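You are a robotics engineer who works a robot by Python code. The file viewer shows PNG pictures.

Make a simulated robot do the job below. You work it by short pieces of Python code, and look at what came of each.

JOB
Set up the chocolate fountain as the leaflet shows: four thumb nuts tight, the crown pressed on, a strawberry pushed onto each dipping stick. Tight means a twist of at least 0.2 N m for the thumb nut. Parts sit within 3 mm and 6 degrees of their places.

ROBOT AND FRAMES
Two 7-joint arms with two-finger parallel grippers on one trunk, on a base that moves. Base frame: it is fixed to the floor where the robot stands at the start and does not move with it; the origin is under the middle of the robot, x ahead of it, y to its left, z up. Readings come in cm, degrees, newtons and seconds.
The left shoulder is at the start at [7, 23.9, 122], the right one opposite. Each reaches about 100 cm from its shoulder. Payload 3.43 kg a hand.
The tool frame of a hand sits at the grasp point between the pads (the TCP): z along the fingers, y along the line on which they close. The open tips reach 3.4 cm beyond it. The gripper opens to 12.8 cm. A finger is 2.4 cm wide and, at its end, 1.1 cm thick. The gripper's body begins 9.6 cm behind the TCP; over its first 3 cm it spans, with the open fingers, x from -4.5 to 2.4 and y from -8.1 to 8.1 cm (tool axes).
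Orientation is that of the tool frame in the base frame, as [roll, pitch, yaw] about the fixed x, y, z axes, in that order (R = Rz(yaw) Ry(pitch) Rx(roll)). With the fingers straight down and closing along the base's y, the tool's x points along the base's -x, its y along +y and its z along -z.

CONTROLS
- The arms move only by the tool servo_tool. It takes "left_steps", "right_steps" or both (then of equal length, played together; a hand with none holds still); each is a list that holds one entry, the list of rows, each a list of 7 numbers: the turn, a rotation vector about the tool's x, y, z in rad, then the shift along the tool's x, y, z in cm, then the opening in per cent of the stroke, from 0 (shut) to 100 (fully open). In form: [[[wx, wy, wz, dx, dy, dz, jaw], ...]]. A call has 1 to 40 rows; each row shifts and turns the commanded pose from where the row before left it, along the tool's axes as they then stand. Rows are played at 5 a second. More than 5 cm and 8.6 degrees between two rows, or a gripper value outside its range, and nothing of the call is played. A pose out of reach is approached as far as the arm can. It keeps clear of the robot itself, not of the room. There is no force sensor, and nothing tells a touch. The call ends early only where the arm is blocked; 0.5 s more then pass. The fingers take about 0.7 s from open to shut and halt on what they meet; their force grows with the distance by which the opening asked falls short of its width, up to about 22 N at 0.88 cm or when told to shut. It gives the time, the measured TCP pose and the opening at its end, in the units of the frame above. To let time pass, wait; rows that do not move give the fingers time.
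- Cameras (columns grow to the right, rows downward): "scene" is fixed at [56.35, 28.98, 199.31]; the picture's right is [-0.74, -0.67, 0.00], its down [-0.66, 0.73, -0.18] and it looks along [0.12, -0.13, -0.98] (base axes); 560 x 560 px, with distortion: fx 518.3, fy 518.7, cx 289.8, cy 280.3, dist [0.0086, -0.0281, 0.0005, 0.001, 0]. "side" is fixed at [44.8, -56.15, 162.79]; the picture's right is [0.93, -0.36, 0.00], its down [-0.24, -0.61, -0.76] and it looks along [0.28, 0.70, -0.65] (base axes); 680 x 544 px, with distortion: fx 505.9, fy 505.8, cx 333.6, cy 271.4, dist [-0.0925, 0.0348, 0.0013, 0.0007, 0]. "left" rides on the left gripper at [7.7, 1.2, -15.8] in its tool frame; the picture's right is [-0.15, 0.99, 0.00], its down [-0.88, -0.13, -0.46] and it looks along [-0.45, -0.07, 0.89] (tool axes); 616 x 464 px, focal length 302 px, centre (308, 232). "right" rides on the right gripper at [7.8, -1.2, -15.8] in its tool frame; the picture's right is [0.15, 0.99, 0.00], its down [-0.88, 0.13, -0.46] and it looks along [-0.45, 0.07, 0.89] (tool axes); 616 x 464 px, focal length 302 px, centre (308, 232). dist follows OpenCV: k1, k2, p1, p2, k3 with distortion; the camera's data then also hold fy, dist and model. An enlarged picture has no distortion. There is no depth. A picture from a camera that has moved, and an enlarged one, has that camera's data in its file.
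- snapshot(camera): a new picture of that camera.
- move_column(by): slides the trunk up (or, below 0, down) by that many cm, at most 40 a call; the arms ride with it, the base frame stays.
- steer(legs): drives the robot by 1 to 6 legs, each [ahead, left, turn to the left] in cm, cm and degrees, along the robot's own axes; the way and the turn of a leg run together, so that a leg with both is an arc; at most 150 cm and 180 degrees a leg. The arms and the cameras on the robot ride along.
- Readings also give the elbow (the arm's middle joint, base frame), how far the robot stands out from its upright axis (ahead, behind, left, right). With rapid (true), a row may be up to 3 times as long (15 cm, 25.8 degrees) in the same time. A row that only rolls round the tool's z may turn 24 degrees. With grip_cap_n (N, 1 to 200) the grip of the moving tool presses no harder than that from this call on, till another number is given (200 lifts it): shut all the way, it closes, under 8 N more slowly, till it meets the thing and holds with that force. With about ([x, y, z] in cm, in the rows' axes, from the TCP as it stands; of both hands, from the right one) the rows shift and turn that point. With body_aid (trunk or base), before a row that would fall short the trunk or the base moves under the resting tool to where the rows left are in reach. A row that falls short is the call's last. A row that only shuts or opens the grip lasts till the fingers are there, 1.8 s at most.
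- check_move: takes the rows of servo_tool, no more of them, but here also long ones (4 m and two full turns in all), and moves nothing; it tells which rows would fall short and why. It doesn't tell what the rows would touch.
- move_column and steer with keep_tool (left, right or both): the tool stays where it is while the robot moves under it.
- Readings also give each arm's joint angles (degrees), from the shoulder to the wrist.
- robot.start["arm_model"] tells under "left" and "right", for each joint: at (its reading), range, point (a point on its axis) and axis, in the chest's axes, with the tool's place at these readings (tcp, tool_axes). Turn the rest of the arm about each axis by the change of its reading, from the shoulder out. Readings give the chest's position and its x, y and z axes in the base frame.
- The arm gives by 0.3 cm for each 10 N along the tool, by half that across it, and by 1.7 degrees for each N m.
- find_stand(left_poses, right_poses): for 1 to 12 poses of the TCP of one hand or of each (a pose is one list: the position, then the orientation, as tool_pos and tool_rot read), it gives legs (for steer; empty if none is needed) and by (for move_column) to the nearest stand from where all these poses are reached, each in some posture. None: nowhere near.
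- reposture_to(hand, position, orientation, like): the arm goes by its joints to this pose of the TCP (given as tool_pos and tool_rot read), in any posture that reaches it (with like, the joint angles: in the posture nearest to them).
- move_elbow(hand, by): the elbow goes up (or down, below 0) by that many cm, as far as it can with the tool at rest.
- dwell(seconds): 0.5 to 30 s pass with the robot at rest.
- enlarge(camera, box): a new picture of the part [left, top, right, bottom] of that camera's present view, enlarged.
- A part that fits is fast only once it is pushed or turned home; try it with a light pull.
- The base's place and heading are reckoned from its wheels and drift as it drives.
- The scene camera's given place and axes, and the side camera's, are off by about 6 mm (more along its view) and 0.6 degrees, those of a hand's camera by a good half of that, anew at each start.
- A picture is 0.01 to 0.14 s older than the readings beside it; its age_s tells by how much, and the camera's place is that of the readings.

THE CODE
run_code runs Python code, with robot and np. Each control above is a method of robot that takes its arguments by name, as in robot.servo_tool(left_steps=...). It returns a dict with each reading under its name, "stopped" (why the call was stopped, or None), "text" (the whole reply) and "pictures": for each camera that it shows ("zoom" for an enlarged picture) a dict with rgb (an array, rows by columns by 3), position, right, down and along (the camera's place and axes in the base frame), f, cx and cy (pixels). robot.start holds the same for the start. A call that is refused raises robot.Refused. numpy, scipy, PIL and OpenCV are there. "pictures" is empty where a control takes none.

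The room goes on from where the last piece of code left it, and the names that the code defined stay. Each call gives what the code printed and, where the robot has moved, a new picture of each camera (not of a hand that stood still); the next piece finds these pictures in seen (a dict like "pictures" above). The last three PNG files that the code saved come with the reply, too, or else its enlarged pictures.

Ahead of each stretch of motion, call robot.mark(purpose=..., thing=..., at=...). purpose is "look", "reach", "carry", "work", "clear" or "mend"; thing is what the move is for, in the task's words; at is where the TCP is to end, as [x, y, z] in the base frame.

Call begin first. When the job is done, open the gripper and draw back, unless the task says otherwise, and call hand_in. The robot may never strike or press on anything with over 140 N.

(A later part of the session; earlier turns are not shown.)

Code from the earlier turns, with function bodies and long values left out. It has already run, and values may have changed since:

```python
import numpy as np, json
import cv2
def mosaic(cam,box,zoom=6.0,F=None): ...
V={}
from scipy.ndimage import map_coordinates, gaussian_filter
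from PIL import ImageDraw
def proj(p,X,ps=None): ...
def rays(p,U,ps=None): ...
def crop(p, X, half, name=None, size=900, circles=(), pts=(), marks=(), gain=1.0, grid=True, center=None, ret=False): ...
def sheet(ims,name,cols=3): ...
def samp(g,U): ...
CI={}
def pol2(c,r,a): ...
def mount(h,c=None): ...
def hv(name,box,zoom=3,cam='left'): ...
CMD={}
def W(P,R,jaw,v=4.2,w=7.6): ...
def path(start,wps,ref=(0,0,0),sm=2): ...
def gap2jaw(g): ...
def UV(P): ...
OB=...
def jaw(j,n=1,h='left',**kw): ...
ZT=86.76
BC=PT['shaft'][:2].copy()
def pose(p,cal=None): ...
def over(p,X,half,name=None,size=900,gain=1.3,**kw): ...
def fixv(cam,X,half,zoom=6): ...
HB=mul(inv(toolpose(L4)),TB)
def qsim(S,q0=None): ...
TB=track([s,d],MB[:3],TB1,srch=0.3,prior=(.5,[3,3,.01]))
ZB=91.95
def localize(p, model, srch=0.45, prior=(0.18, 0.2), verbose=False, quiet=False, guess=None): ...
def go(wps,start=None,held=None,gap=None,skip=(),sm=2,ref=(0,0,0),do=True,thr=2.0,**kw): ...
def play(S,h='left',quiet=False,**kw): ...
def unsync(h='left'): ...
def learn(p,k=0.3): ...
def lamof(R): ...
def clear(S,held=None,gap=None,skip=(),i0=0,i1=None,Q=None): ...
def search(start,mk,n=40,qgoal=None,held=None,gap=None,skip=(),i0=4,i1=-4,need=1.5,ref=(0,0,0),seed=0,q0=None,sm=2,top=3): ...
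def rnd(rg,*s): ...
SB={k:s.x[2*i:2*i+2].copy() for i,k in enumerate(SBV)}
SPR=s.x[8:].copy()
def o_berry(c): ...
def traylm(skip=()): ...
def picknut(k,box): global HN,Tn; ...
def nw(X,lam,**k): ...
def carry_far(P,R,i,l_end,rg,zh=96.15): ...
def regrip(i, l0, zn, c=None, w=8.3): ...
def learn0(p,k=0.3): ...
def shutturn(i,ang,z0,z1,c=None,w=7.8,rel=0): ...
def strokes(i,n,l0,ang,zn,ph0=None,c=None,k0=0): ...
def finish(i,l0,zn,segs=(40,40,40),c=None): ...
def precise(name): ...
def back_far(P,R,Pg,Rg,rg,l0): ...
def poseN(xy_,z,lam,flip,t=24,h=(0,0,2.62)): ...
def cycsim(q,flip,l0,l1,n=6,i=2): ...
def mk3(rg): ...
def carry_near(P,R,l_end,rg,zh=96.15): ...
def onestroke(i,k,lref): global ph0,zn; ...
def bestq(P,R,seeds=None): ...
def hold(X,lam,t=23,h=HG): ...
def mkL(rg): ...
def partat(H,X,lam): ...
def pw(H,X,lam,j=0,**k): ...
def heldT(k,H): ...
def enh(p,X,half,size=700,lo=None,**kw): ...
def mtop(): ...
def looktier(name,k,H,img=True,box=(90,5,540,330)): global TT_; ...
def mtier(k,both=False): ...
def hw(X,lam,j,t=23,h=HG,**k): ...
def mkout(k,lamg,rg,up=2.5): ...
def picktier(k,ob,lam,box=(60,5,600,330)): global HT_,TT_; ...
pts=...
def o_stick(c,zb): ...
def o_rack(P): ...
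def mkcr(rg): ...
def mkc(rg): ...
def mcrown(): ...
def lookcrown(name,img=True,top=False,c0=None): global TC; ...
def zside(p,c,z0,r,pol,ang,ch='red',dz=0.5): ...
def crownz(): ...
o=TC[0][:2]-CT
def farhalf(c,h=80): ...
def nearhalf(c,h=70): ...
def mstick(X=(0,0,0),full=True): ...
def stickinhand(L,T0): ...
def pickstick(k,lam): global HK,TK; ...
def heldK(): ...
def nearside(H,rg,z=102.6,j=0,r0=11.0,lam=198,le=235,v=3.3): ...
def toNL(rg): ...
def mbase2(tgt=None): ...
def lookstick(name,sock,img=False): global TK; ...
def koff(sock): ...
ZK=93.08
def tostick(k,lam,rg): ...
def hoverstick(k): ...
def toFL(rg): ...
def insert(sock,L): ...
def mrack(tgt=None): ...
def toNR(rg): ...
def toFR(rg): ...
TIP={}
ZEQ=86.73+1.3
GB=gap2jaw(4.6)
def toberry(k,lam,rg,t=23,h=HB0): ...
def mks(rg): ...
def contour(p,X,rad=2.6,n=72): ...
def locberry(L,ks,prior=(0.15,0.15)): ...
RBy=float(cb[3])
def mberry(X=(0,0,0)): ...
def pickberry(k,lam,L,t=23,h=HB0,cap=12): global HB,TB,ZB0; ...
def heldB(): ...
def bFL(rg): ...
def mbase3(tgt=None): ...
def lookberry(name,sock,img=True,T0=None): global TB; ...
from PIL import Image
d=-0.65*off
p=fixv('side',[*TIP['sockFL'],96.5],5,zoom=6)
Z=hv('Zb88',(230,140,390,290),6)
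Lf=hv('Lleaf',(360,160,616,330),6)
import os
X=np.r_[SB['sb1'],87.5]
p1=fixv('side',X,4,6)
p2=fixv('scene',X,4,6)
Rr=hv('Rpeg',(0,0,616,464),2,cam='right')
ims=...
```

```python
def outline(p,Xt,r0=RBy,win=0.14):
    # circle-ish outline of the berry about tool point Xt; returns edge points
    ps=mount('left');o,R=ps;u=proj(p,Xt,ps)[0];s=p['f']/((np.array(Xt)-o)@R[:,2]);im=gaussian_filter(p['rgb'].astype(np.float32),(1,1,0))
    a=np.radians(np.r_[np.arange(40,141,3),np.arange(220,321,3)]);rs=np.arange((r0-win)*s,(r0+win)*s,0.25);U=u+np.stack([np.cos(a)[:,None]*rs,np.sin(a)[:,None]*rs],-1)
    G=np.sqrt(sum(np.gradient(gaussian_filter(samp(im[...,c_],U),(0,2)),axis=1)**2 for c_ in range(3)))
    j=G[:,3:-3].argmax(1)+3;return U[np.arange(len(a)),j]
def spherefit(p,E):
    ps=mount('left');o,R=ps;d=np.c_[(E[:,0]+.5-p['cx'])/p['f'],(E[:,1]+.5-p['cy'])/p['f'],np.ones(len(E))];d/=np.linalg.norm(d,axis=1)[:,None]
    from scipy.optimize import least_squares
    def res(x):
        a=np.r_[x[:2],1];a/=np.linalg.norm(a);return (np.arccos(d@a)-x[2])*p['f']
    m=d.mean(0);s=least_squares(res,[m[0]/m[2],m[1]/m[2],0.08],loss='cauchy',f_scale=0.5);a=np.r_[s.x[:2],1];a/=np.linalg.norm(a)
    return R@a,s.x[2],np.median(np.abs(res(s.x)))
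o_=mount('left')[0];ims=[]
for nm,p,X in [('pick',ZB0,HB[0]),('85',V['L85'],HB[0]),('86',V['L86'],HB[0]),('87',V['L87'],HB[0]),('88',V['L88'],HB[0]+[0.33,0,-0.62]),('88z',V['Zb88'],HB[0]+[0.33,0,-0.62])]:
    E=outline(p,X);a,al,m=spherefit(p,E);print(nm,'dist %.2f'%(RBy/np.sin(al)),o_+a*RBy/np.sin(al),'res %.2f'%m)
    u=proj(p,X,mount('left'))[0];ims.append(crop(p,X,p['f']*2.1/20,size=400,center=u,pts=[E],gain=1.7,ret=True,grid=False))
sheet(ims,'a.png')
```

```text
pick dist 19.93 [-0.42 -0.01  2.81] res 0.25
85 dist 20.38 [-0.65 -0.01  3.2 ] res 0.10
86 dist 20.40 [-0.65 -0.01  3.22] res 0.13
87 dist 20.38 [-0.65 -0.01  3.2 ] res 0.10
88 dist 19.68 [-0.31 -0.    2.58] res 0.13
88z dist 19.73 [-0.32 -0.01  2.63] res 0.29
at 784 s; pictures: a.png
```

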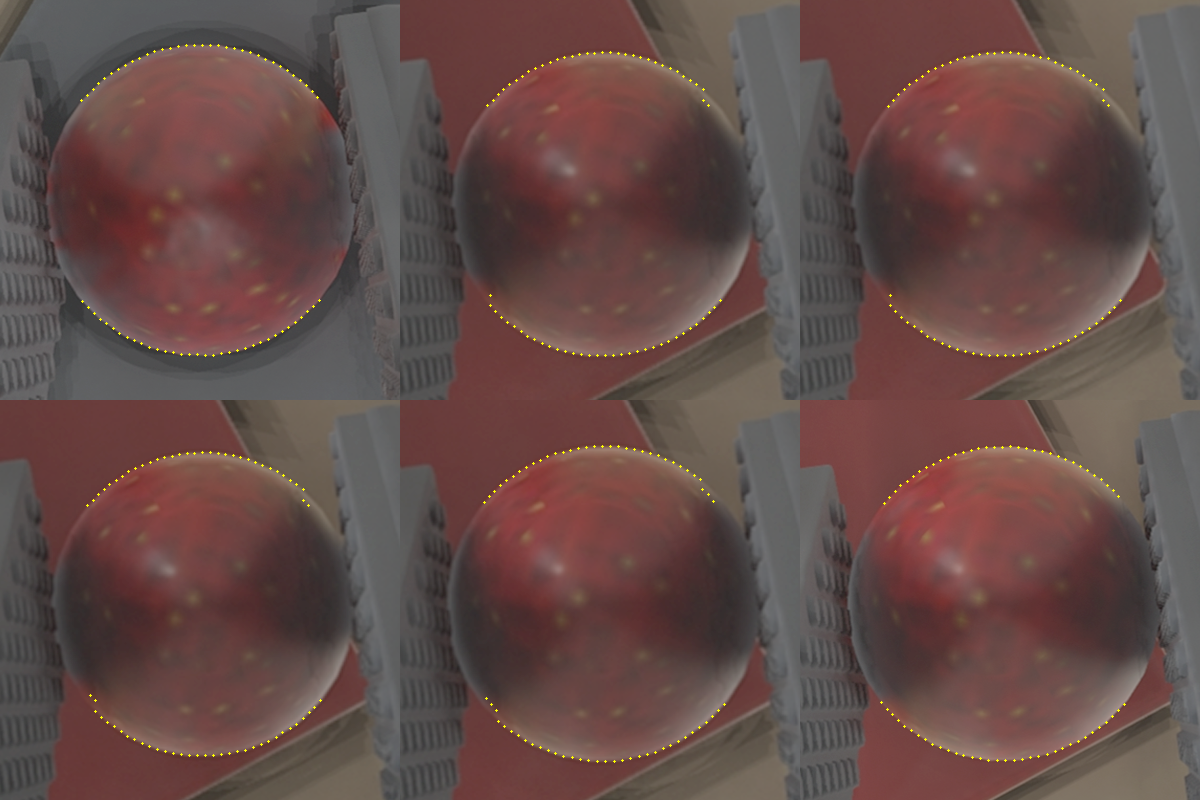

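```python
Lf=V['Lleaf'];im=Lf['rgb']
# panel 11 corners in this mosaic: top-left(at number), top-right, bottom-right, bottom-left
def inter(a,b,c,d):
    l1=np.cross([*a,1],[*b,1]);l2=np.cross([*c,1],[*d,1]);x=np.cross(l1,l2);return x[:2]/x[2]
TL=(994,281);TR=(449,721);BLc=(499,120);BR=inter((449,721),(140,469),(499,120),(120,434))
Hh=cv2.getPerspectiveTransform(np.float32([TL,TR,BR,BLc]),np.float32([(0,0),(1000,0),(1000,1150),(0,1150)]))
out=cv2.warpPerspective(im,Hh,(1000,1150),flags=cv2.INTER_CUBIC);P11=out
Image.fromarray((255*(out/255.)**(1/1.8)).astype(np.uint8)).save('a.png')
p=mosaic('side',[250,100,390,250],6);V['sideleaf']=p
Image.fromarray((255*(p['rgb']/255.)**(1/1.5)).astype(np.uint8)).resize((p['rgb'].shape[1]*5//4,p['rgb'].shape[0]*5//4),Image.BICUBIC).save('b.png')
```

```text
at 784 s; pictures: a.png, b.png
```

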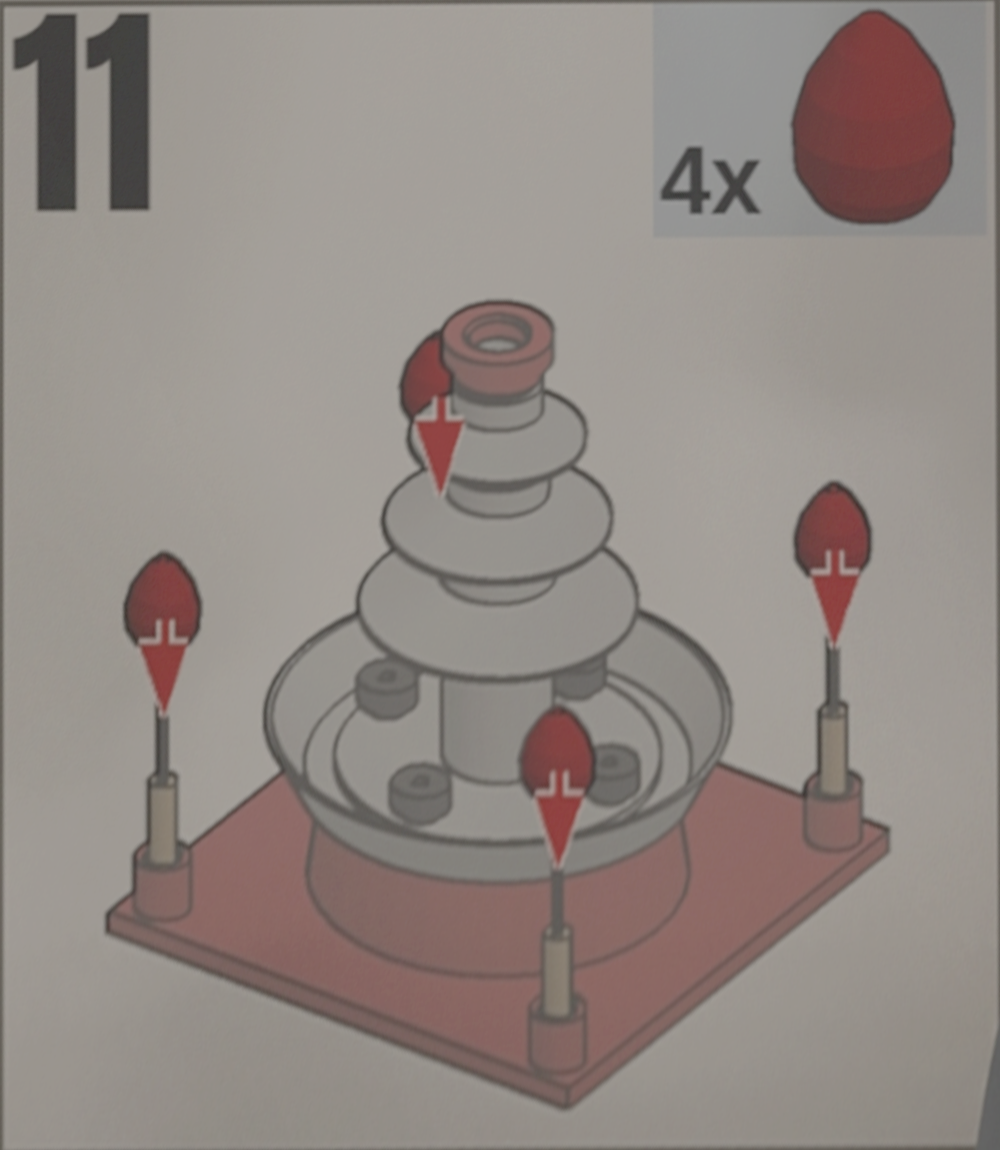

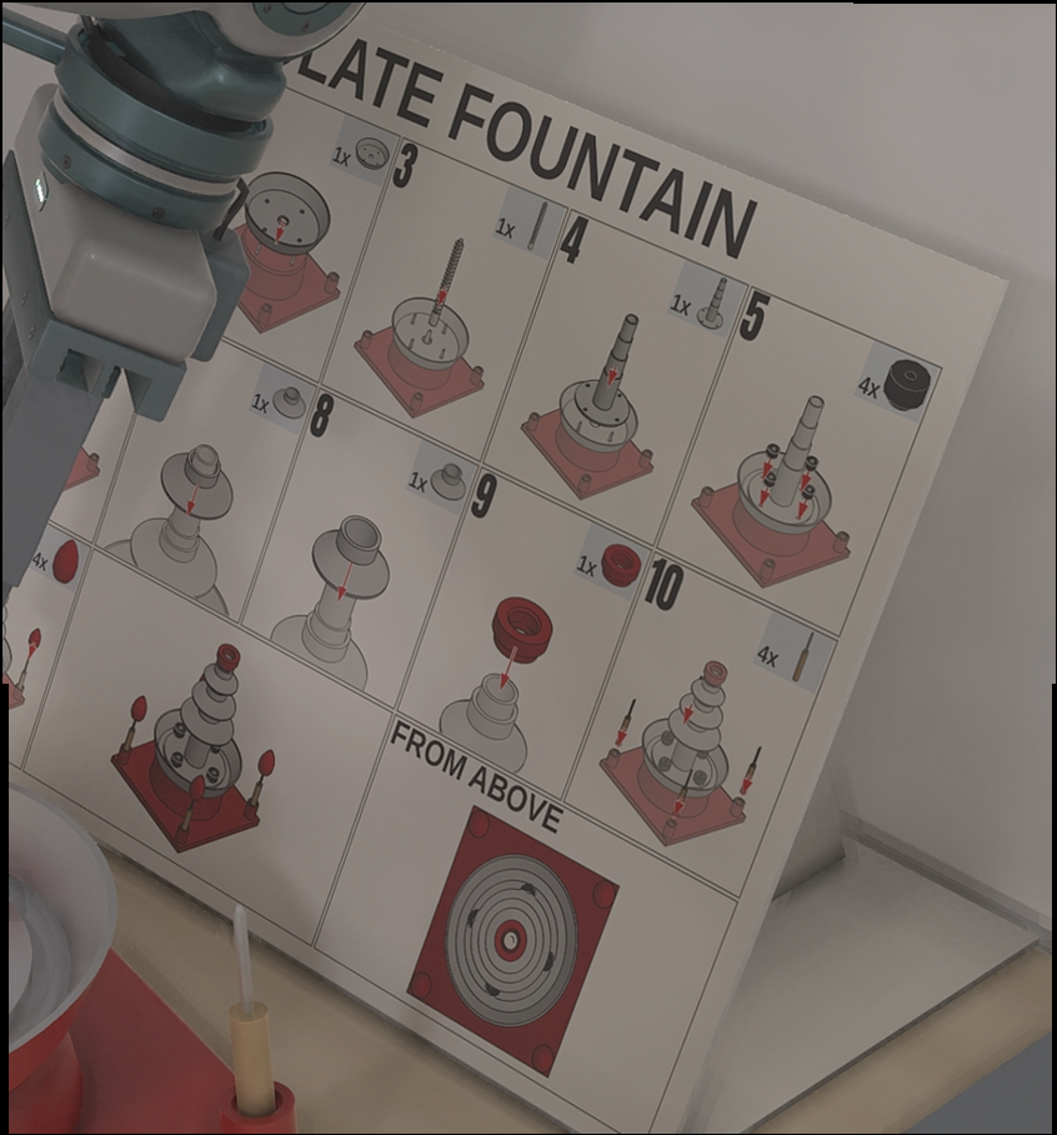

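```python
Lp_=OB['leaf'];print(type(Lp_), getattr(Lp_,'shape',None))
pts=np.asarray(Lp_ if isinstance(Lp_,np.ndarray) else Lp_.data)
up=pts[pts[:,2]>90];m=up.mean(0);nrm=np.linalg.svd(up-m,full_matrices=False)[2][2];print(m,nrm,np.abs((up-m)@nrm).max())
p=V['sideleaf'];Uc=np.array([(92,546),(395,712),(313,946),(22,768)])*0.8
o,d=rays(p,Uc);C4=o+d*(((m-o)@nrm)/(d@nrm))[:,None];print(C4,np.linalg.norm(C4-np.roll(C4,1,0),axis=1))
res=[]
for k,v in V.items():
    try:
        oo,RR=pose(v);Y=(C4-oo)@RR
        if (Y[:,2]<=1).any(): continue
        cen=C4.mean(0);U=proj(v,np.array([cen,cen+(C4[0]-C4[3])/np.linalg.norm(C4[0]-C4[3])]));hh,ww=v['rgb'].shape[:2]
        if 0<U[0,0]<ww and 0<U[0,1]<hh: res.append((np.linalg.norm(U[1]-U[0]),k))
    except Exception as e: pass
res.sort(reverse=True);print([(k,round(s,1)) for s,k in res])
def rectp(v,w=600):
    h=int(w*np.linalg.norm(C4[0]-C4[3])/np.linalg.norm(C4[0]-C4[1]));Hh=cv2.getPerspectiveTransform(np.float32(proj(v,C4)),np.float32([(0,0),(w,0),(w,h),(0,h)]))
    return Image.fromarray((255*(cv2.warpPerspective(v['rgb'],Hh,(w,h),flags=cv2.INTER_CUBIC)/255.)**(1/1.6)).astype(np.uint8))
sheet([rectp(V[k],440) for s,k in res[:8]],'a.png',cols=4)
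```

```text
<class 'function'> None
Traceback (most recent call last):
  File "code206", line 2, in <module>
    pts=np.asarray(Lp_ if isinstance(Lp_,np.ndarray) else Lp_.data)
                                                          ^^^^^^^^
AttributeError: 'function' object has no attribute 'data'
at 784 s; pictures: none, as the robot has not moved
```

```python
f=lambda P_:((85.2-UV(np.atleast_2d(P_))[0])*26.1+(np.atleast_2d(P_)[:,2]-86.7)*14.8)/30
p=V['sideleaf'];Uc=np.array([(92,546),(395,712),(313,946),(22,768)])*0.8
o,d=rays(p,Uc);f0=f(o)[0];f1=f(o+d);C4=o+d*(f0/(f0-f1))[:,None];print(C4,np.linalg.norm(C4-np.roll(C4,1,0),axis=1))
res=[]
for k,v in V.items():
    try:
        oo,RR=pose(v);Y=(C4-oo)@RR
        if (Y[:,2]<=1).any(): continue
        cen=C4.mean(0);U=proj(v,np.array([cen,cen+(C4[0]-C4[3])/np.linalg.norm(C4[0]-C4[3])]));hh,ww=v['rgb'].shape[:2]
        if 0<U[0,0]<ww and 0<U[0,1]<hh: res.append((np.linalg.norm(U[1]-U[0]),k))
    except Exception as e: pass
res.sort(reverse=True);print([(k,round(s,1)) for s,k in res])
def rectp(v,w=600):
    h=int(w*np.linalg.norm(C4[0]-C4[3])/np.linalg.norm(C4[0]-C4[1]));Hh=cv2.getPerspectiveTransform(np.float32(proj(v,C4)),np.float32([(0,0),(w,0),(w,h),(0,h)]))
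    return Image.fromarray((255*(cv2.warpPerspective(v['rgb'],Hh,(w,h),flags=cv2.INTER_CUBIC)/255.)**(1/1.6)).astype(np.uint8))
sheet([rectp(V[k],440) for s,k in res[:12]],'a.png',cols=4)
```

```text
[[69.75 62.94 95.  ]
 [76.45 48.52 94.87]
 [72.53 46.82 87.34]
 [65.88 61.21 87.53]] [ 8.59 15.9   8.66 15.85]
[('L32', np.float64(48.7)), ('L37', np.float64(46.7)), ('L56', np.float64(45.9)), ('L55', np.float64(45.5)), ('L54', np.float64(44.7)), ('L42', np.float64(44.0)), ('L41', np.float64(43.2)), ('L31', np.float64(41.4)), ('L62', np.float64(38.5)), ('L53', np.float64(38.2)), ('L61', np.float64(38.0)), ('L52', np.float64(37.1)), ('L51', np.float64(36.6)), ('L60', np.float64(32.8)), ('L67', np.float64(32.1)), ('L66', np.float64(31.9)), ('L59', np.float64(31.6)), ('L58', np.float64(31.3)), ('L76', np.float64(30.0)), ('L72', np.float64(29.7)), ('L75', np.float64(29.7)), ('L71', np.float64(29.7)), ('L77', np.float64(29.6)), ('L78', np.float64(29.5)), ('L73', np.float64(29.4)), ('L70', np.float64(29.0)), ('L69', np.float64(28.8)), ('L74', np.float64(28.5)), ('L68', np.float64(28.4)), ('L65', np.float64(27.9)), ('L64', np.float64(27.2)), ('L63', np.float64(26.8)), ('L57', np.float64(26.7)), ('L50', np.float64(26.5)), ('L88', np.float64(25.5)), ('L87', np.float64(24.1)), ('L86', np.float64(23.2)), ('L85', np.float64(22.9)), ('L84', np.float64(22.9)), ('sideleaf', np.float64(22.3)), ('D6', np.float64(22.2)), ('D0', np.float64(22.2)), ('sideFL1', np.float64(22.1)), ('D5', np.float64(22.1)), ('S0', np.float64(20.7)), ('L0', np.float64(19.6)), ('L13', np.float64(19.2)), ('L12', np.float64(18.1))]
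at 784 s; pictures: a.png
```

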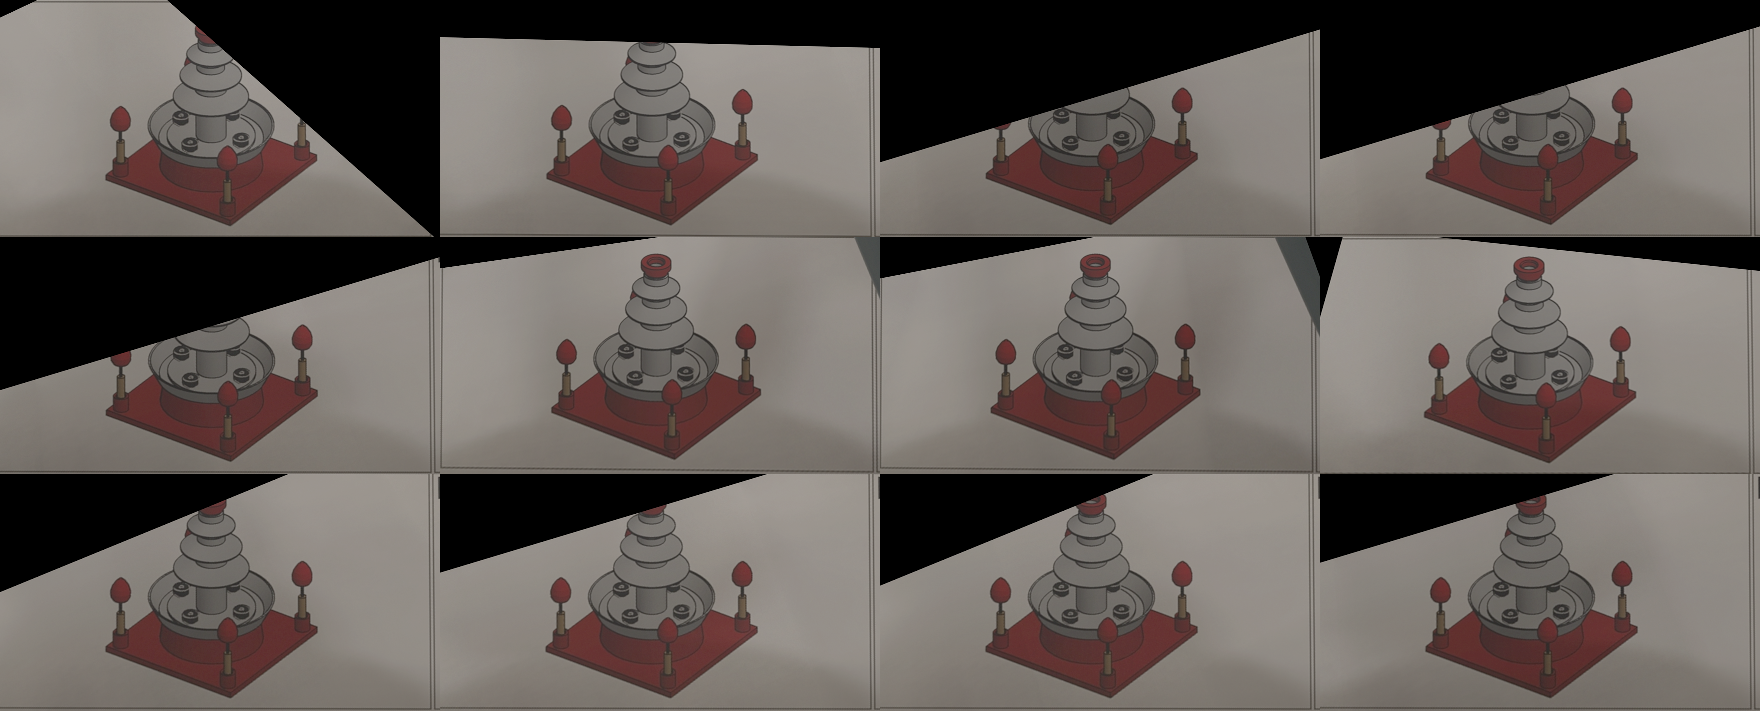

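```python
a=rectp(V['L37'],2200).crop((450,0,1650,1185));d_=ImageDraw.Draw(a)
for y in range(400,1185,50): d_.line([0,y,12,y],fill=(255,255,0));d_.text((14,y-5),str(y),fill=(255,255,0))
a.save('a.png');print(CI['sockFL'],ZT,ZB)
```

```text
[62.95 56.47 89.52  1.2 ] 86.76 91.95
at 784 s; pictures: a.png
```

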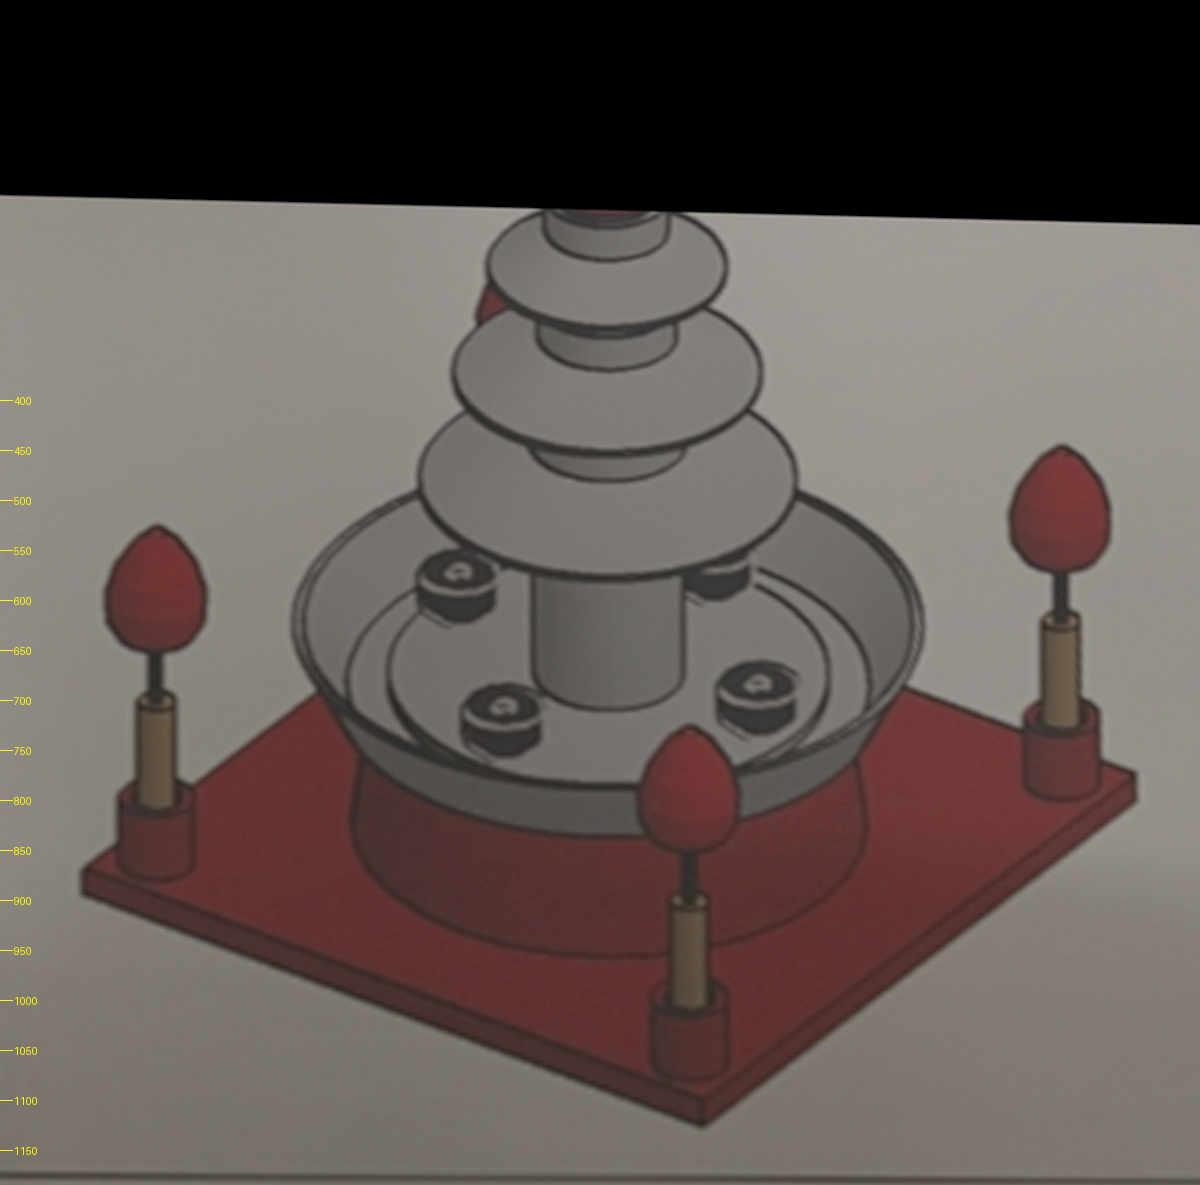

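```python
ZBB=95.65
P,R,j=CMD['left'];P_home=P.copy()
S=path(CMD['left'],[W(P+[0,0,0.85],R,0,v=0.3)],sm=1);play(S)
L=hv('L89',(5,5,611,320),3);Pt,Rt=localize(L,mbase3('sockFL'),guess=CMD['left'][0],srch=0.4,prior=(0.18,0.12));print(Pt-CMD['left'][0])
def inhand(p,X):
    E=outline(p,X);a,al,m=spherefit(p,E);E=outline(p,mount('left')[0]+a*RBy/np.sin(al));a,al,m=spherefit(p,E);return mount('left')[0]+a*RBy/np.sin(al),m
Xb,m=inhand(L,[-0.31,0,2.58]);print(Xb,m,'equator',Pt+Rt@Xb)
p=fixv('side',[*TIP['sockFL'],95.5],5,zoom=6);V['sideFL2']=p;c=TIP['sockFL']
sheet([crop(q_,[*c,95],4,size=700,gain=1.8,ret=True,circles=[np.r_[c,ZK,0.6]]) for q_ in (V['sideFL1'],p)],'a.png',cols=2)
```

```text
t 785.2 cmd [64.   56.46 99.84] read-cmd [ 0.12  0.33 -0.15] [-0.2  -0.05  0.01] cam-cmd [ 0.17  0.2  -0.04] [-0.15  0.02 -0.04] gap 3.06 
  q [72.4, 78.2, -94.9, 61.9, 85.8, -94.2, -24.9] elbow [45.58, 42.37, 132.44] chest [28.12, -22.82, 136.36]
track d [0.06 0.   0.03] [-0.    0.03 -0.04] sd [0.02 0.01 0.02 0.07 0.05 0.05] le:rim 84/0.12 le:rimI 85/0.14 le:NL 29/0.21 le:FR 15/0.08 le:nut0 25/0.50 le:nut1 23/0.77
[-0.08  0.07 -0.09]
[-0.3  -0.    2.56] 0.12837789146344564 equator [62.99 56.64 97.34]
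at 785 s; pictures: scene, left, side, a.png
```

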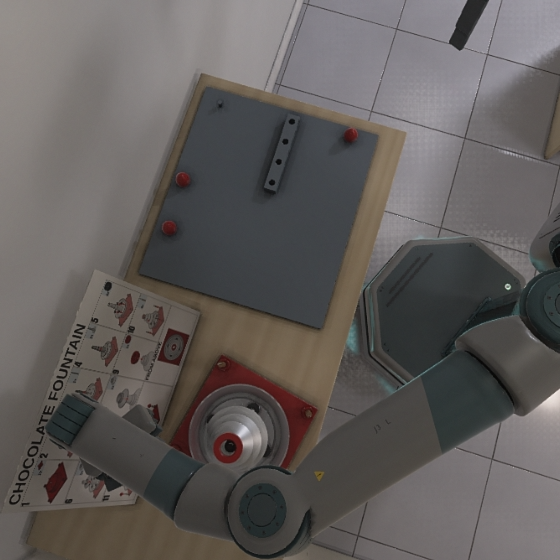

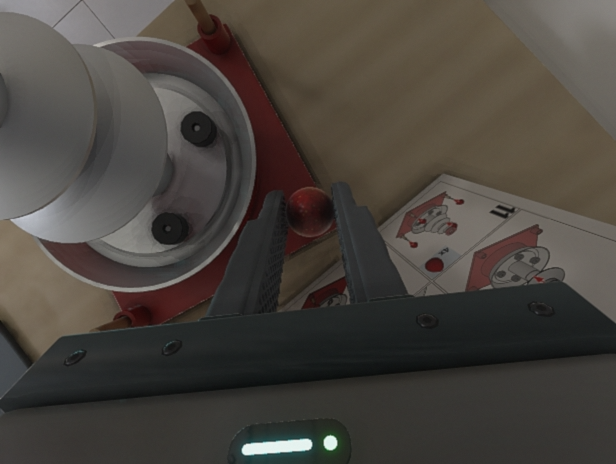

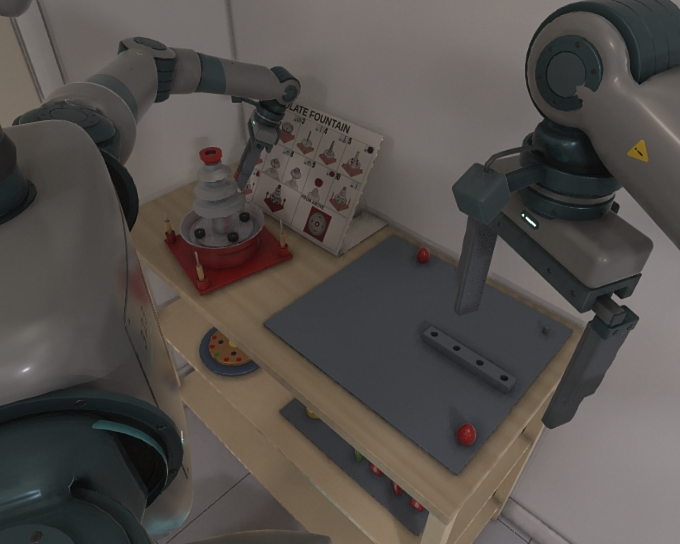

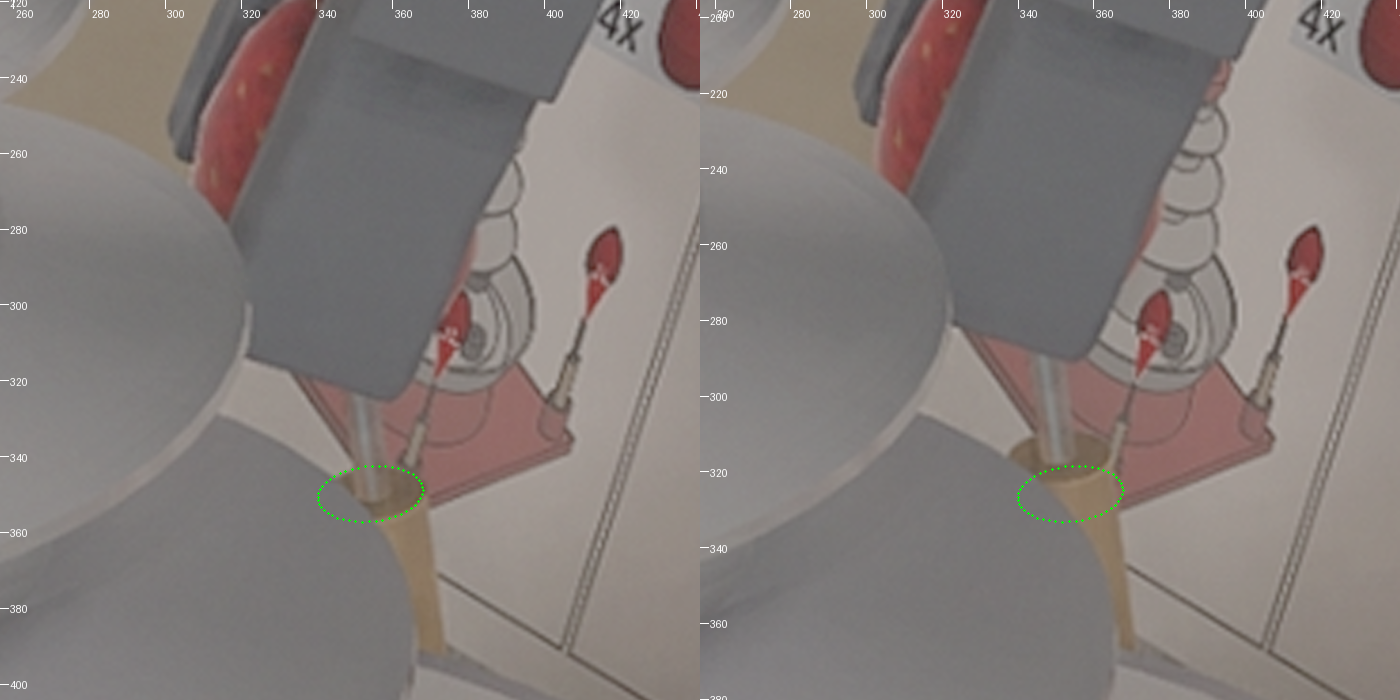

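```python
P,R,j=CMD['left']
S=path(CMD['left'],[W(P+[0.0,-0.07,-0.62],R,0,v=0.31)],sm=1);play(S)
L=hv('L90',(5,5,611,320),3);Pt,Rt=localize(L,mbase3('sockFL'),guess=CMD['left'][0],srch=0.4,prior=(0.18,0.12));print(Pt-CMD['left'][0])
Xb,m=inhand(L,Xb);print(Xb,m,'equator',Pt+Rt@Xb)
p=fixv('side',[*TIP['sockFL'],95.5],5,zoom=6);V['sideFL3']=p
sheet([crop(q_,[*c,95],4,size=700,gain=1.8,ret=True,circles=[np.r_[c,ZK,0.6]]) for q_ in (V['sideFL1'],p)],'a.png',cols=2)
print(OB.keys())
```

```text
t 786.1 cmd [64.   56.39 99.22] read-cmd [0.12 0.25 0.02] [-0.01  0.02  0.02] cam-cmd [0.27 0.22 0.18] [ 0.06  0.04 -0.01] gap 3.06 
  q [73.2, 77.7, -97.1, 61.4, 86.6, -92.9, -24.7] elbow [46.07, 42.09, 132.92] chest [27.95, -22.81, 136.79]
track d [ 0.02 -0.03 -0.07] [ 0.06  0.04 -0.04] sd [0.01 0.01 0.02 0.07 0.05 0.05] le:rim 84/0.12 le:rimI 83/0.13 le:NL 32/0.32 le:FR 15/0.11 le:nut0 25/0.47 le:nut1 24/0.87
[-0.01  0.09  0.1 ]
[-0.3  -0.    2.57] 0.1414461681572629 equator [63.06 56.6  96.91]
dict_keys(['wall', 'tray', 'leaf', 'bowl', 'tower', 'sb2', 'sb3', 'sb4', 'nutS3', 'nutS1', 'nutS0', 'nutS2', 'tierL', 'tierM', 'tierS', 'rack', 'crown', 'kNL', 'kFL', 'kNR', 'kFR'])
at 786 s; pictures: scene, left, side, a.png
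```

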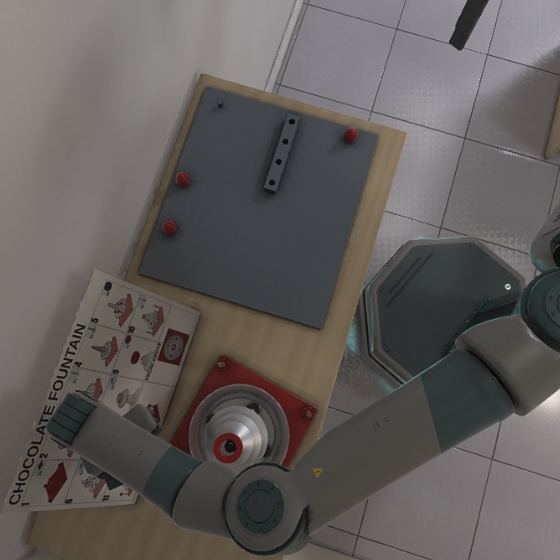

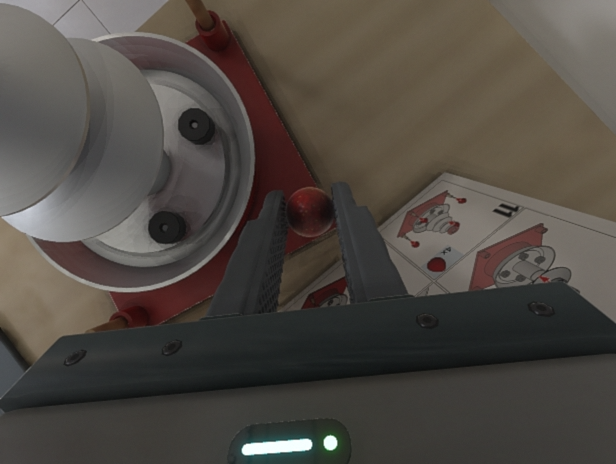

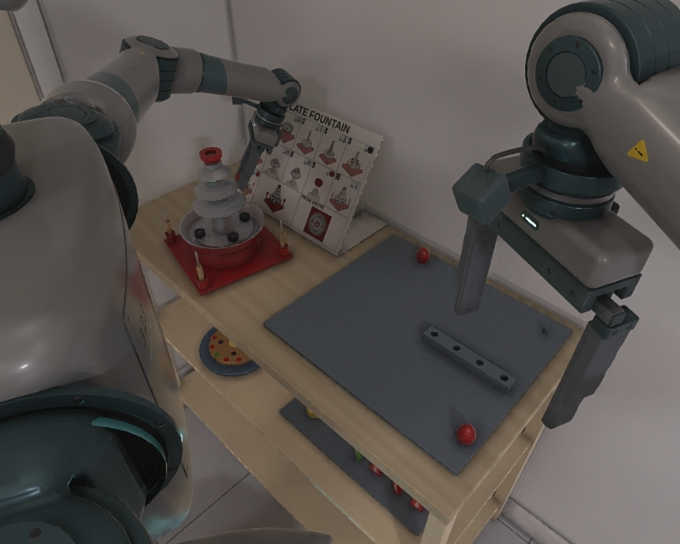

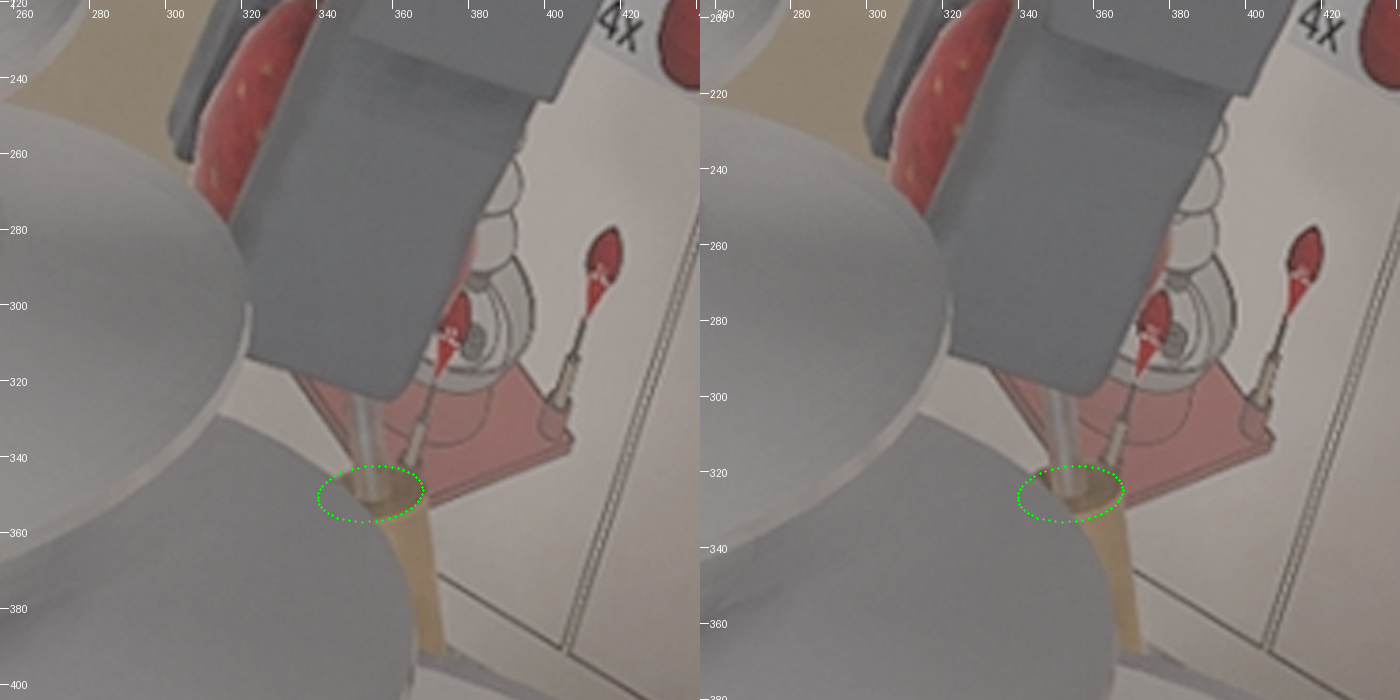

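```python
OB['bFL']=o_berry([63.04,56.56,ZBB]);HBs=(Xb.copy(),HB[1]);HB2=np.array([-0.45,0,2.52])
st=unsync();X0=st[0]+st[1]@HBs[0];l0=lamof(st[1]);print(X0,l0)
G1=gap2jaw(4.2);st=(st[0],st[1],G1)
def ret1(rg):
    a=rnd(rg,2,2,1,10,1.0,10,8);lam=205+a[6]
    ret1.lam=lam
    w=[pw(HBs,X0+[0,0,2.0],l0,G1,v=1.2),pw(HBs,X0+[0,0,4.6],l0,G1,v=2.0),pw(HBs,[*pol2(BC,14.4,48),102.3],l0-3,G1,v=2.6),pw(HBs,[*pol2(BC,14+a[4]*.5,25),102.3],l0-11,G1,v=3.4,w=8.3),pw(HBs,[*pol2(BC,15+a[4],358),102.3],326+a[5],G1,w=8.3),pw(HBs,[*pol2(BC,19.5+a[4],332),102],302+a[5],G1,w=8.3),hw(np.array([83,23,99.5])+a[:3],255+a[3],GB,23,HB2,w=8.3)]+toberry('sb2',lam,rg,23,HB2)
    for x in w: x['lam']=lam
    return w
w=search(st,ret1,n=30,skip=('sb2',),i0=5,need=1.2,ref=HBs[0]);print(w[0]['lam'])
S,q=go(w,start=st,ref=HBs[0],do=False)
```

```text
[63.07 56.55 96.75] 351.8336894389043
cost 14.0 rows 27 [  76   52 -102   86   58  -59 -104] [89 68 45 31 77 14 68] [2 2 1 6 2 5 8] (np.float64(2.49280798115276), 'bFL', 5)
208.67448714287912
rows 27 ikerr 0.02 margins [89 68 45 31 77 14 68] qend [  76   52 -102   86   58  -59 -104] elbow [ 62.  33. 129.] 
  near: [('fing', 'bFL', 0.52, 2), ('fing', 'sb2', 1.39, 27), ('fing', 'kFL', 1.8, 0)]
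every row is in reach
at 786 s; pictures: scene, side
```

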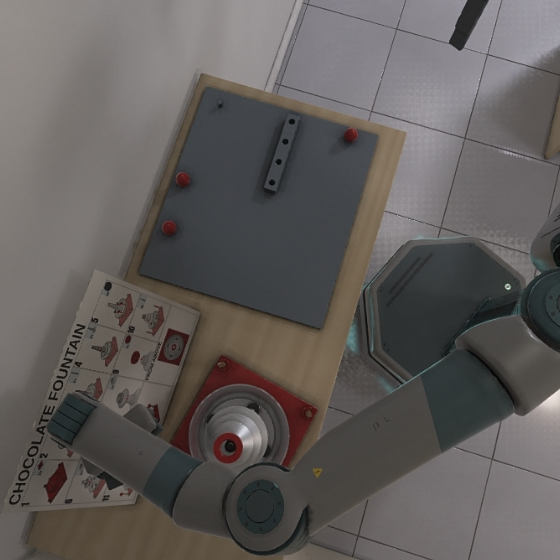

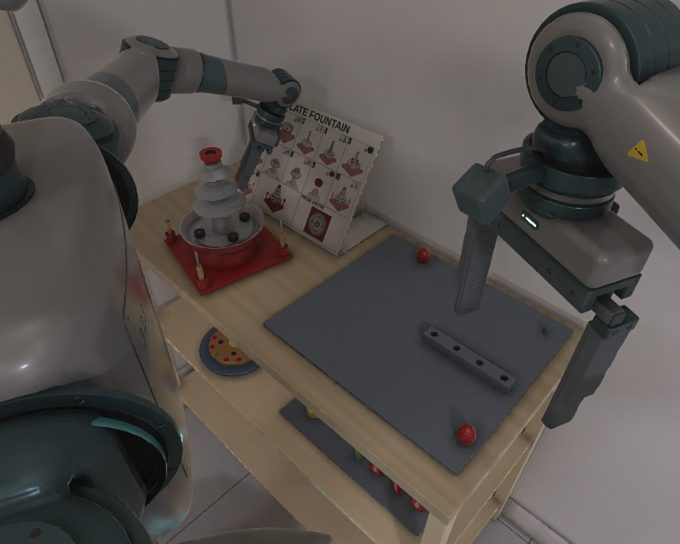

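```python
lam2=w[0]['lam']
P,R,_=CMD['left'];robot.mark(purpose='clear',thing='strawberry',at=[float(v) for v in P+[0,0,4.8]])
jaw(GB,1)
go([W(P+[0,0,2],R,GB,v=1.2),W(P+[0,0,4.8],R,GB,v=2.0)],sm=1,quiet=True)
L=hv('L91',(5,5,611,320),3);Pt,Rt=localize(L,mbase3('sockFL'),guess=CMD['left'][0],srch=0.4,prior=(0.18,0.12));print(Pt-CMD['left'][0])
Xb,m=inhand(L,Rt.T@(np.r_[63.04,56.56,96.95]-Pt));print(Xb,m,'equator',Pt+Rt@Xb)
p=fixv('side',[*TIP['sockFL'],96],5,zoom=6);V['sideFL4']=p
sheet([crop(p,[*c,96],5,size=700,gain=1.8,ret=True,circles=[np.r_[c,ZK,0.6],np.r_[c,ZBB,1.15],np.r_[c,ZBB+3.7,0.38]]),crop(L,[*c,96],5,size=700,gain=1.6,ret=True,circles=[np.r_[c,ZBB+1.3,1.6]])],'a.png',cols=2)
```

```text
gap 4.53 None
rows 5 ikerr 0.02 margins [ 92  67  50  60  77  16 148] qend [ 78  80 -95  65  84 -99 -24] elbow [ 45.  43. 134.] 
  near: [('fing', 'bFL', 0.72, 1), ('fing', 'kFL', 2.0, 0)]
every row is in reach
track d [0.05 0.09 0.06] [-0.02  0.07 -0.05] sd [0.02 0.02 0.02 0.06 0.06 0.05] le:rim 72/0.11 le:rimI 71/0.10 le:NL 29/0.35 le:NR 11/0.75 le:FR 23/0.16 le:nut0 25/0.39 le:nut1 25/0.65
[-0.04 -0.08 -0.04]
[-2.35  0.07  6.63] 0.10386472666386894 equator [62.96 56.53 96.95]
at 789 s; pictures: scene, left, side, a.png
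```

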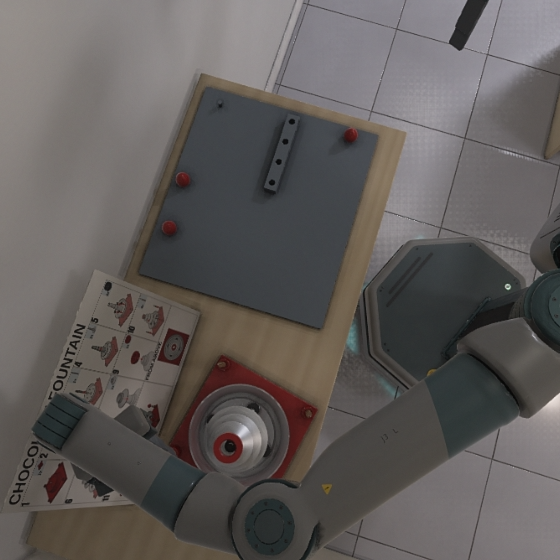

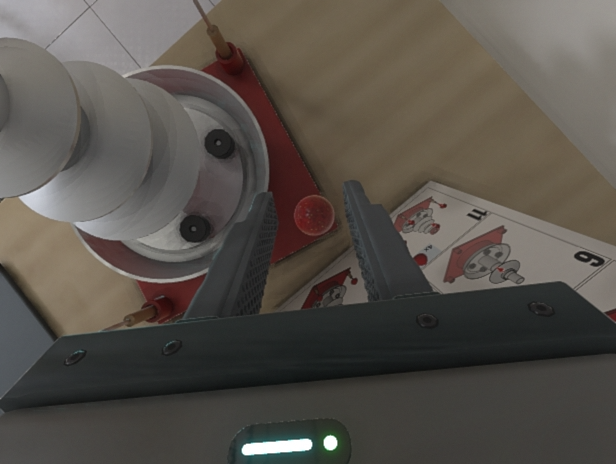

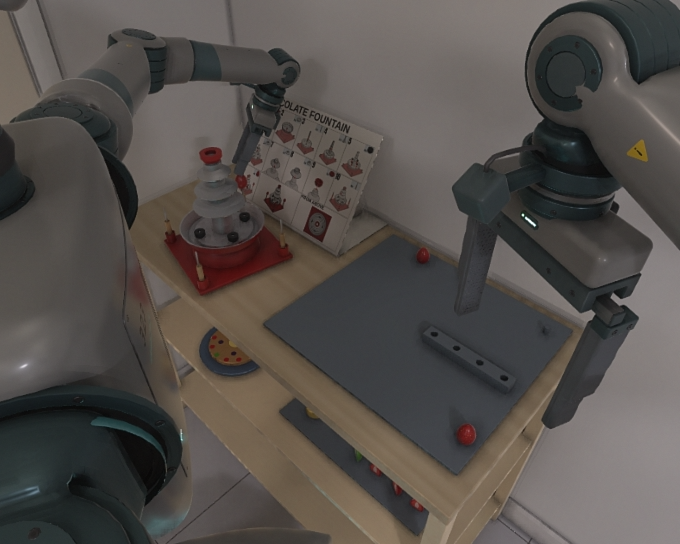

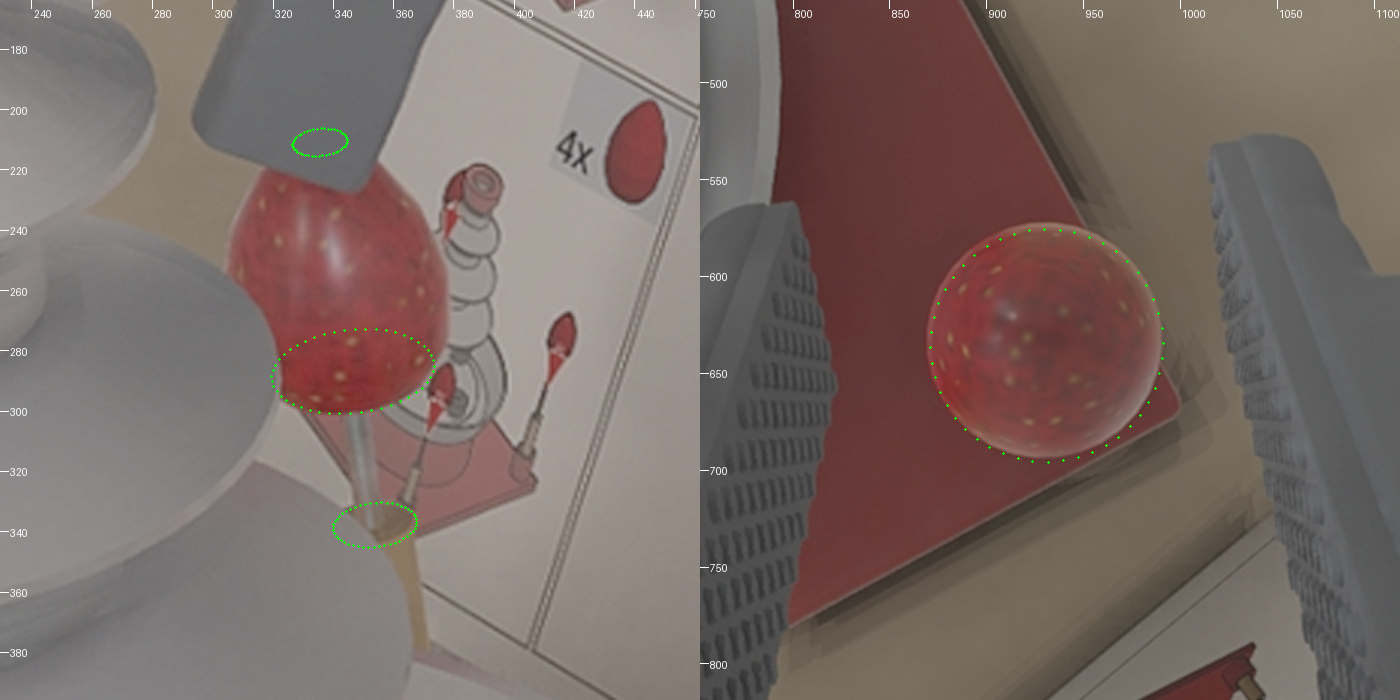

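```python
learn(L,0.3);st=unsync();OB['bFL']=o_berry([62.96,56.53,ZBB])
w2=[dict(x,jaw=GB) for x in w[2:]]
robot.mark(purpose='reach',thing='strawberry',at=[float(v) for v in hold([*SB['sb2'],ZEQ],lam2,23,HB2)[0]])
S,q=go(w2,start=st,ref=HBs[0],do=False)
cl=clear(S,None,None,('sb2',),0,-1,qsim(S,None)[0]);print(cl);assert cl[0]>1.2
play(S)
L=hv('Lp',(5,5,611,320),3)
Pt,Rt=localize(L,mberry([*SB['sb2'],ZEQ]),guess=CMD['left'][0],prior=([.15,.15,.06],0.12));print(Pt-CMD['left'][0])
over(L,[*SB['sb2'],ZEQ],5,name='a.png',size=700,gain=1.6)
```

```text
actual-raw [-0.04 -0.08 -0.04] [-0.03  0.01  0.03]
rows 24 ikerr 0.02 margins [90 67 46 31 80 14 68] qend [  75   52 -101   86   58  -59 -104] elbow [ 62.  33. 129.] 
  near: [('fing', 'sb2', 1.39, 24)]
every row is in reach
(np.float64(2.1494322211093646), 'bFL', 0)
t 793.9 cmd [96.93 22.04 93.73] read-cmd [0.48 0.15 0.03] [-0.01  0.22 -0.24] cam-cmd [0.54 0.19 0.05] [-0.12  0.06 -0.27] gap 4.53 
  q [76.5, 53.1, -100.5, 87.1, 58.5, -60.2, -105.0] elbow [61.86, 33.23, 128.75] chest [28.18, -22.95, 135.75]
track d [-0.1  -0.03  0.01] [-0.    0.01  0.  ] sd [0.01 0.01 0.04 0.12 0.12 0.12] le:b 72/0.11
[ 0.26  0.05 -0.  ]
at 794 s; pictures: scene, left, side, a.png
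```

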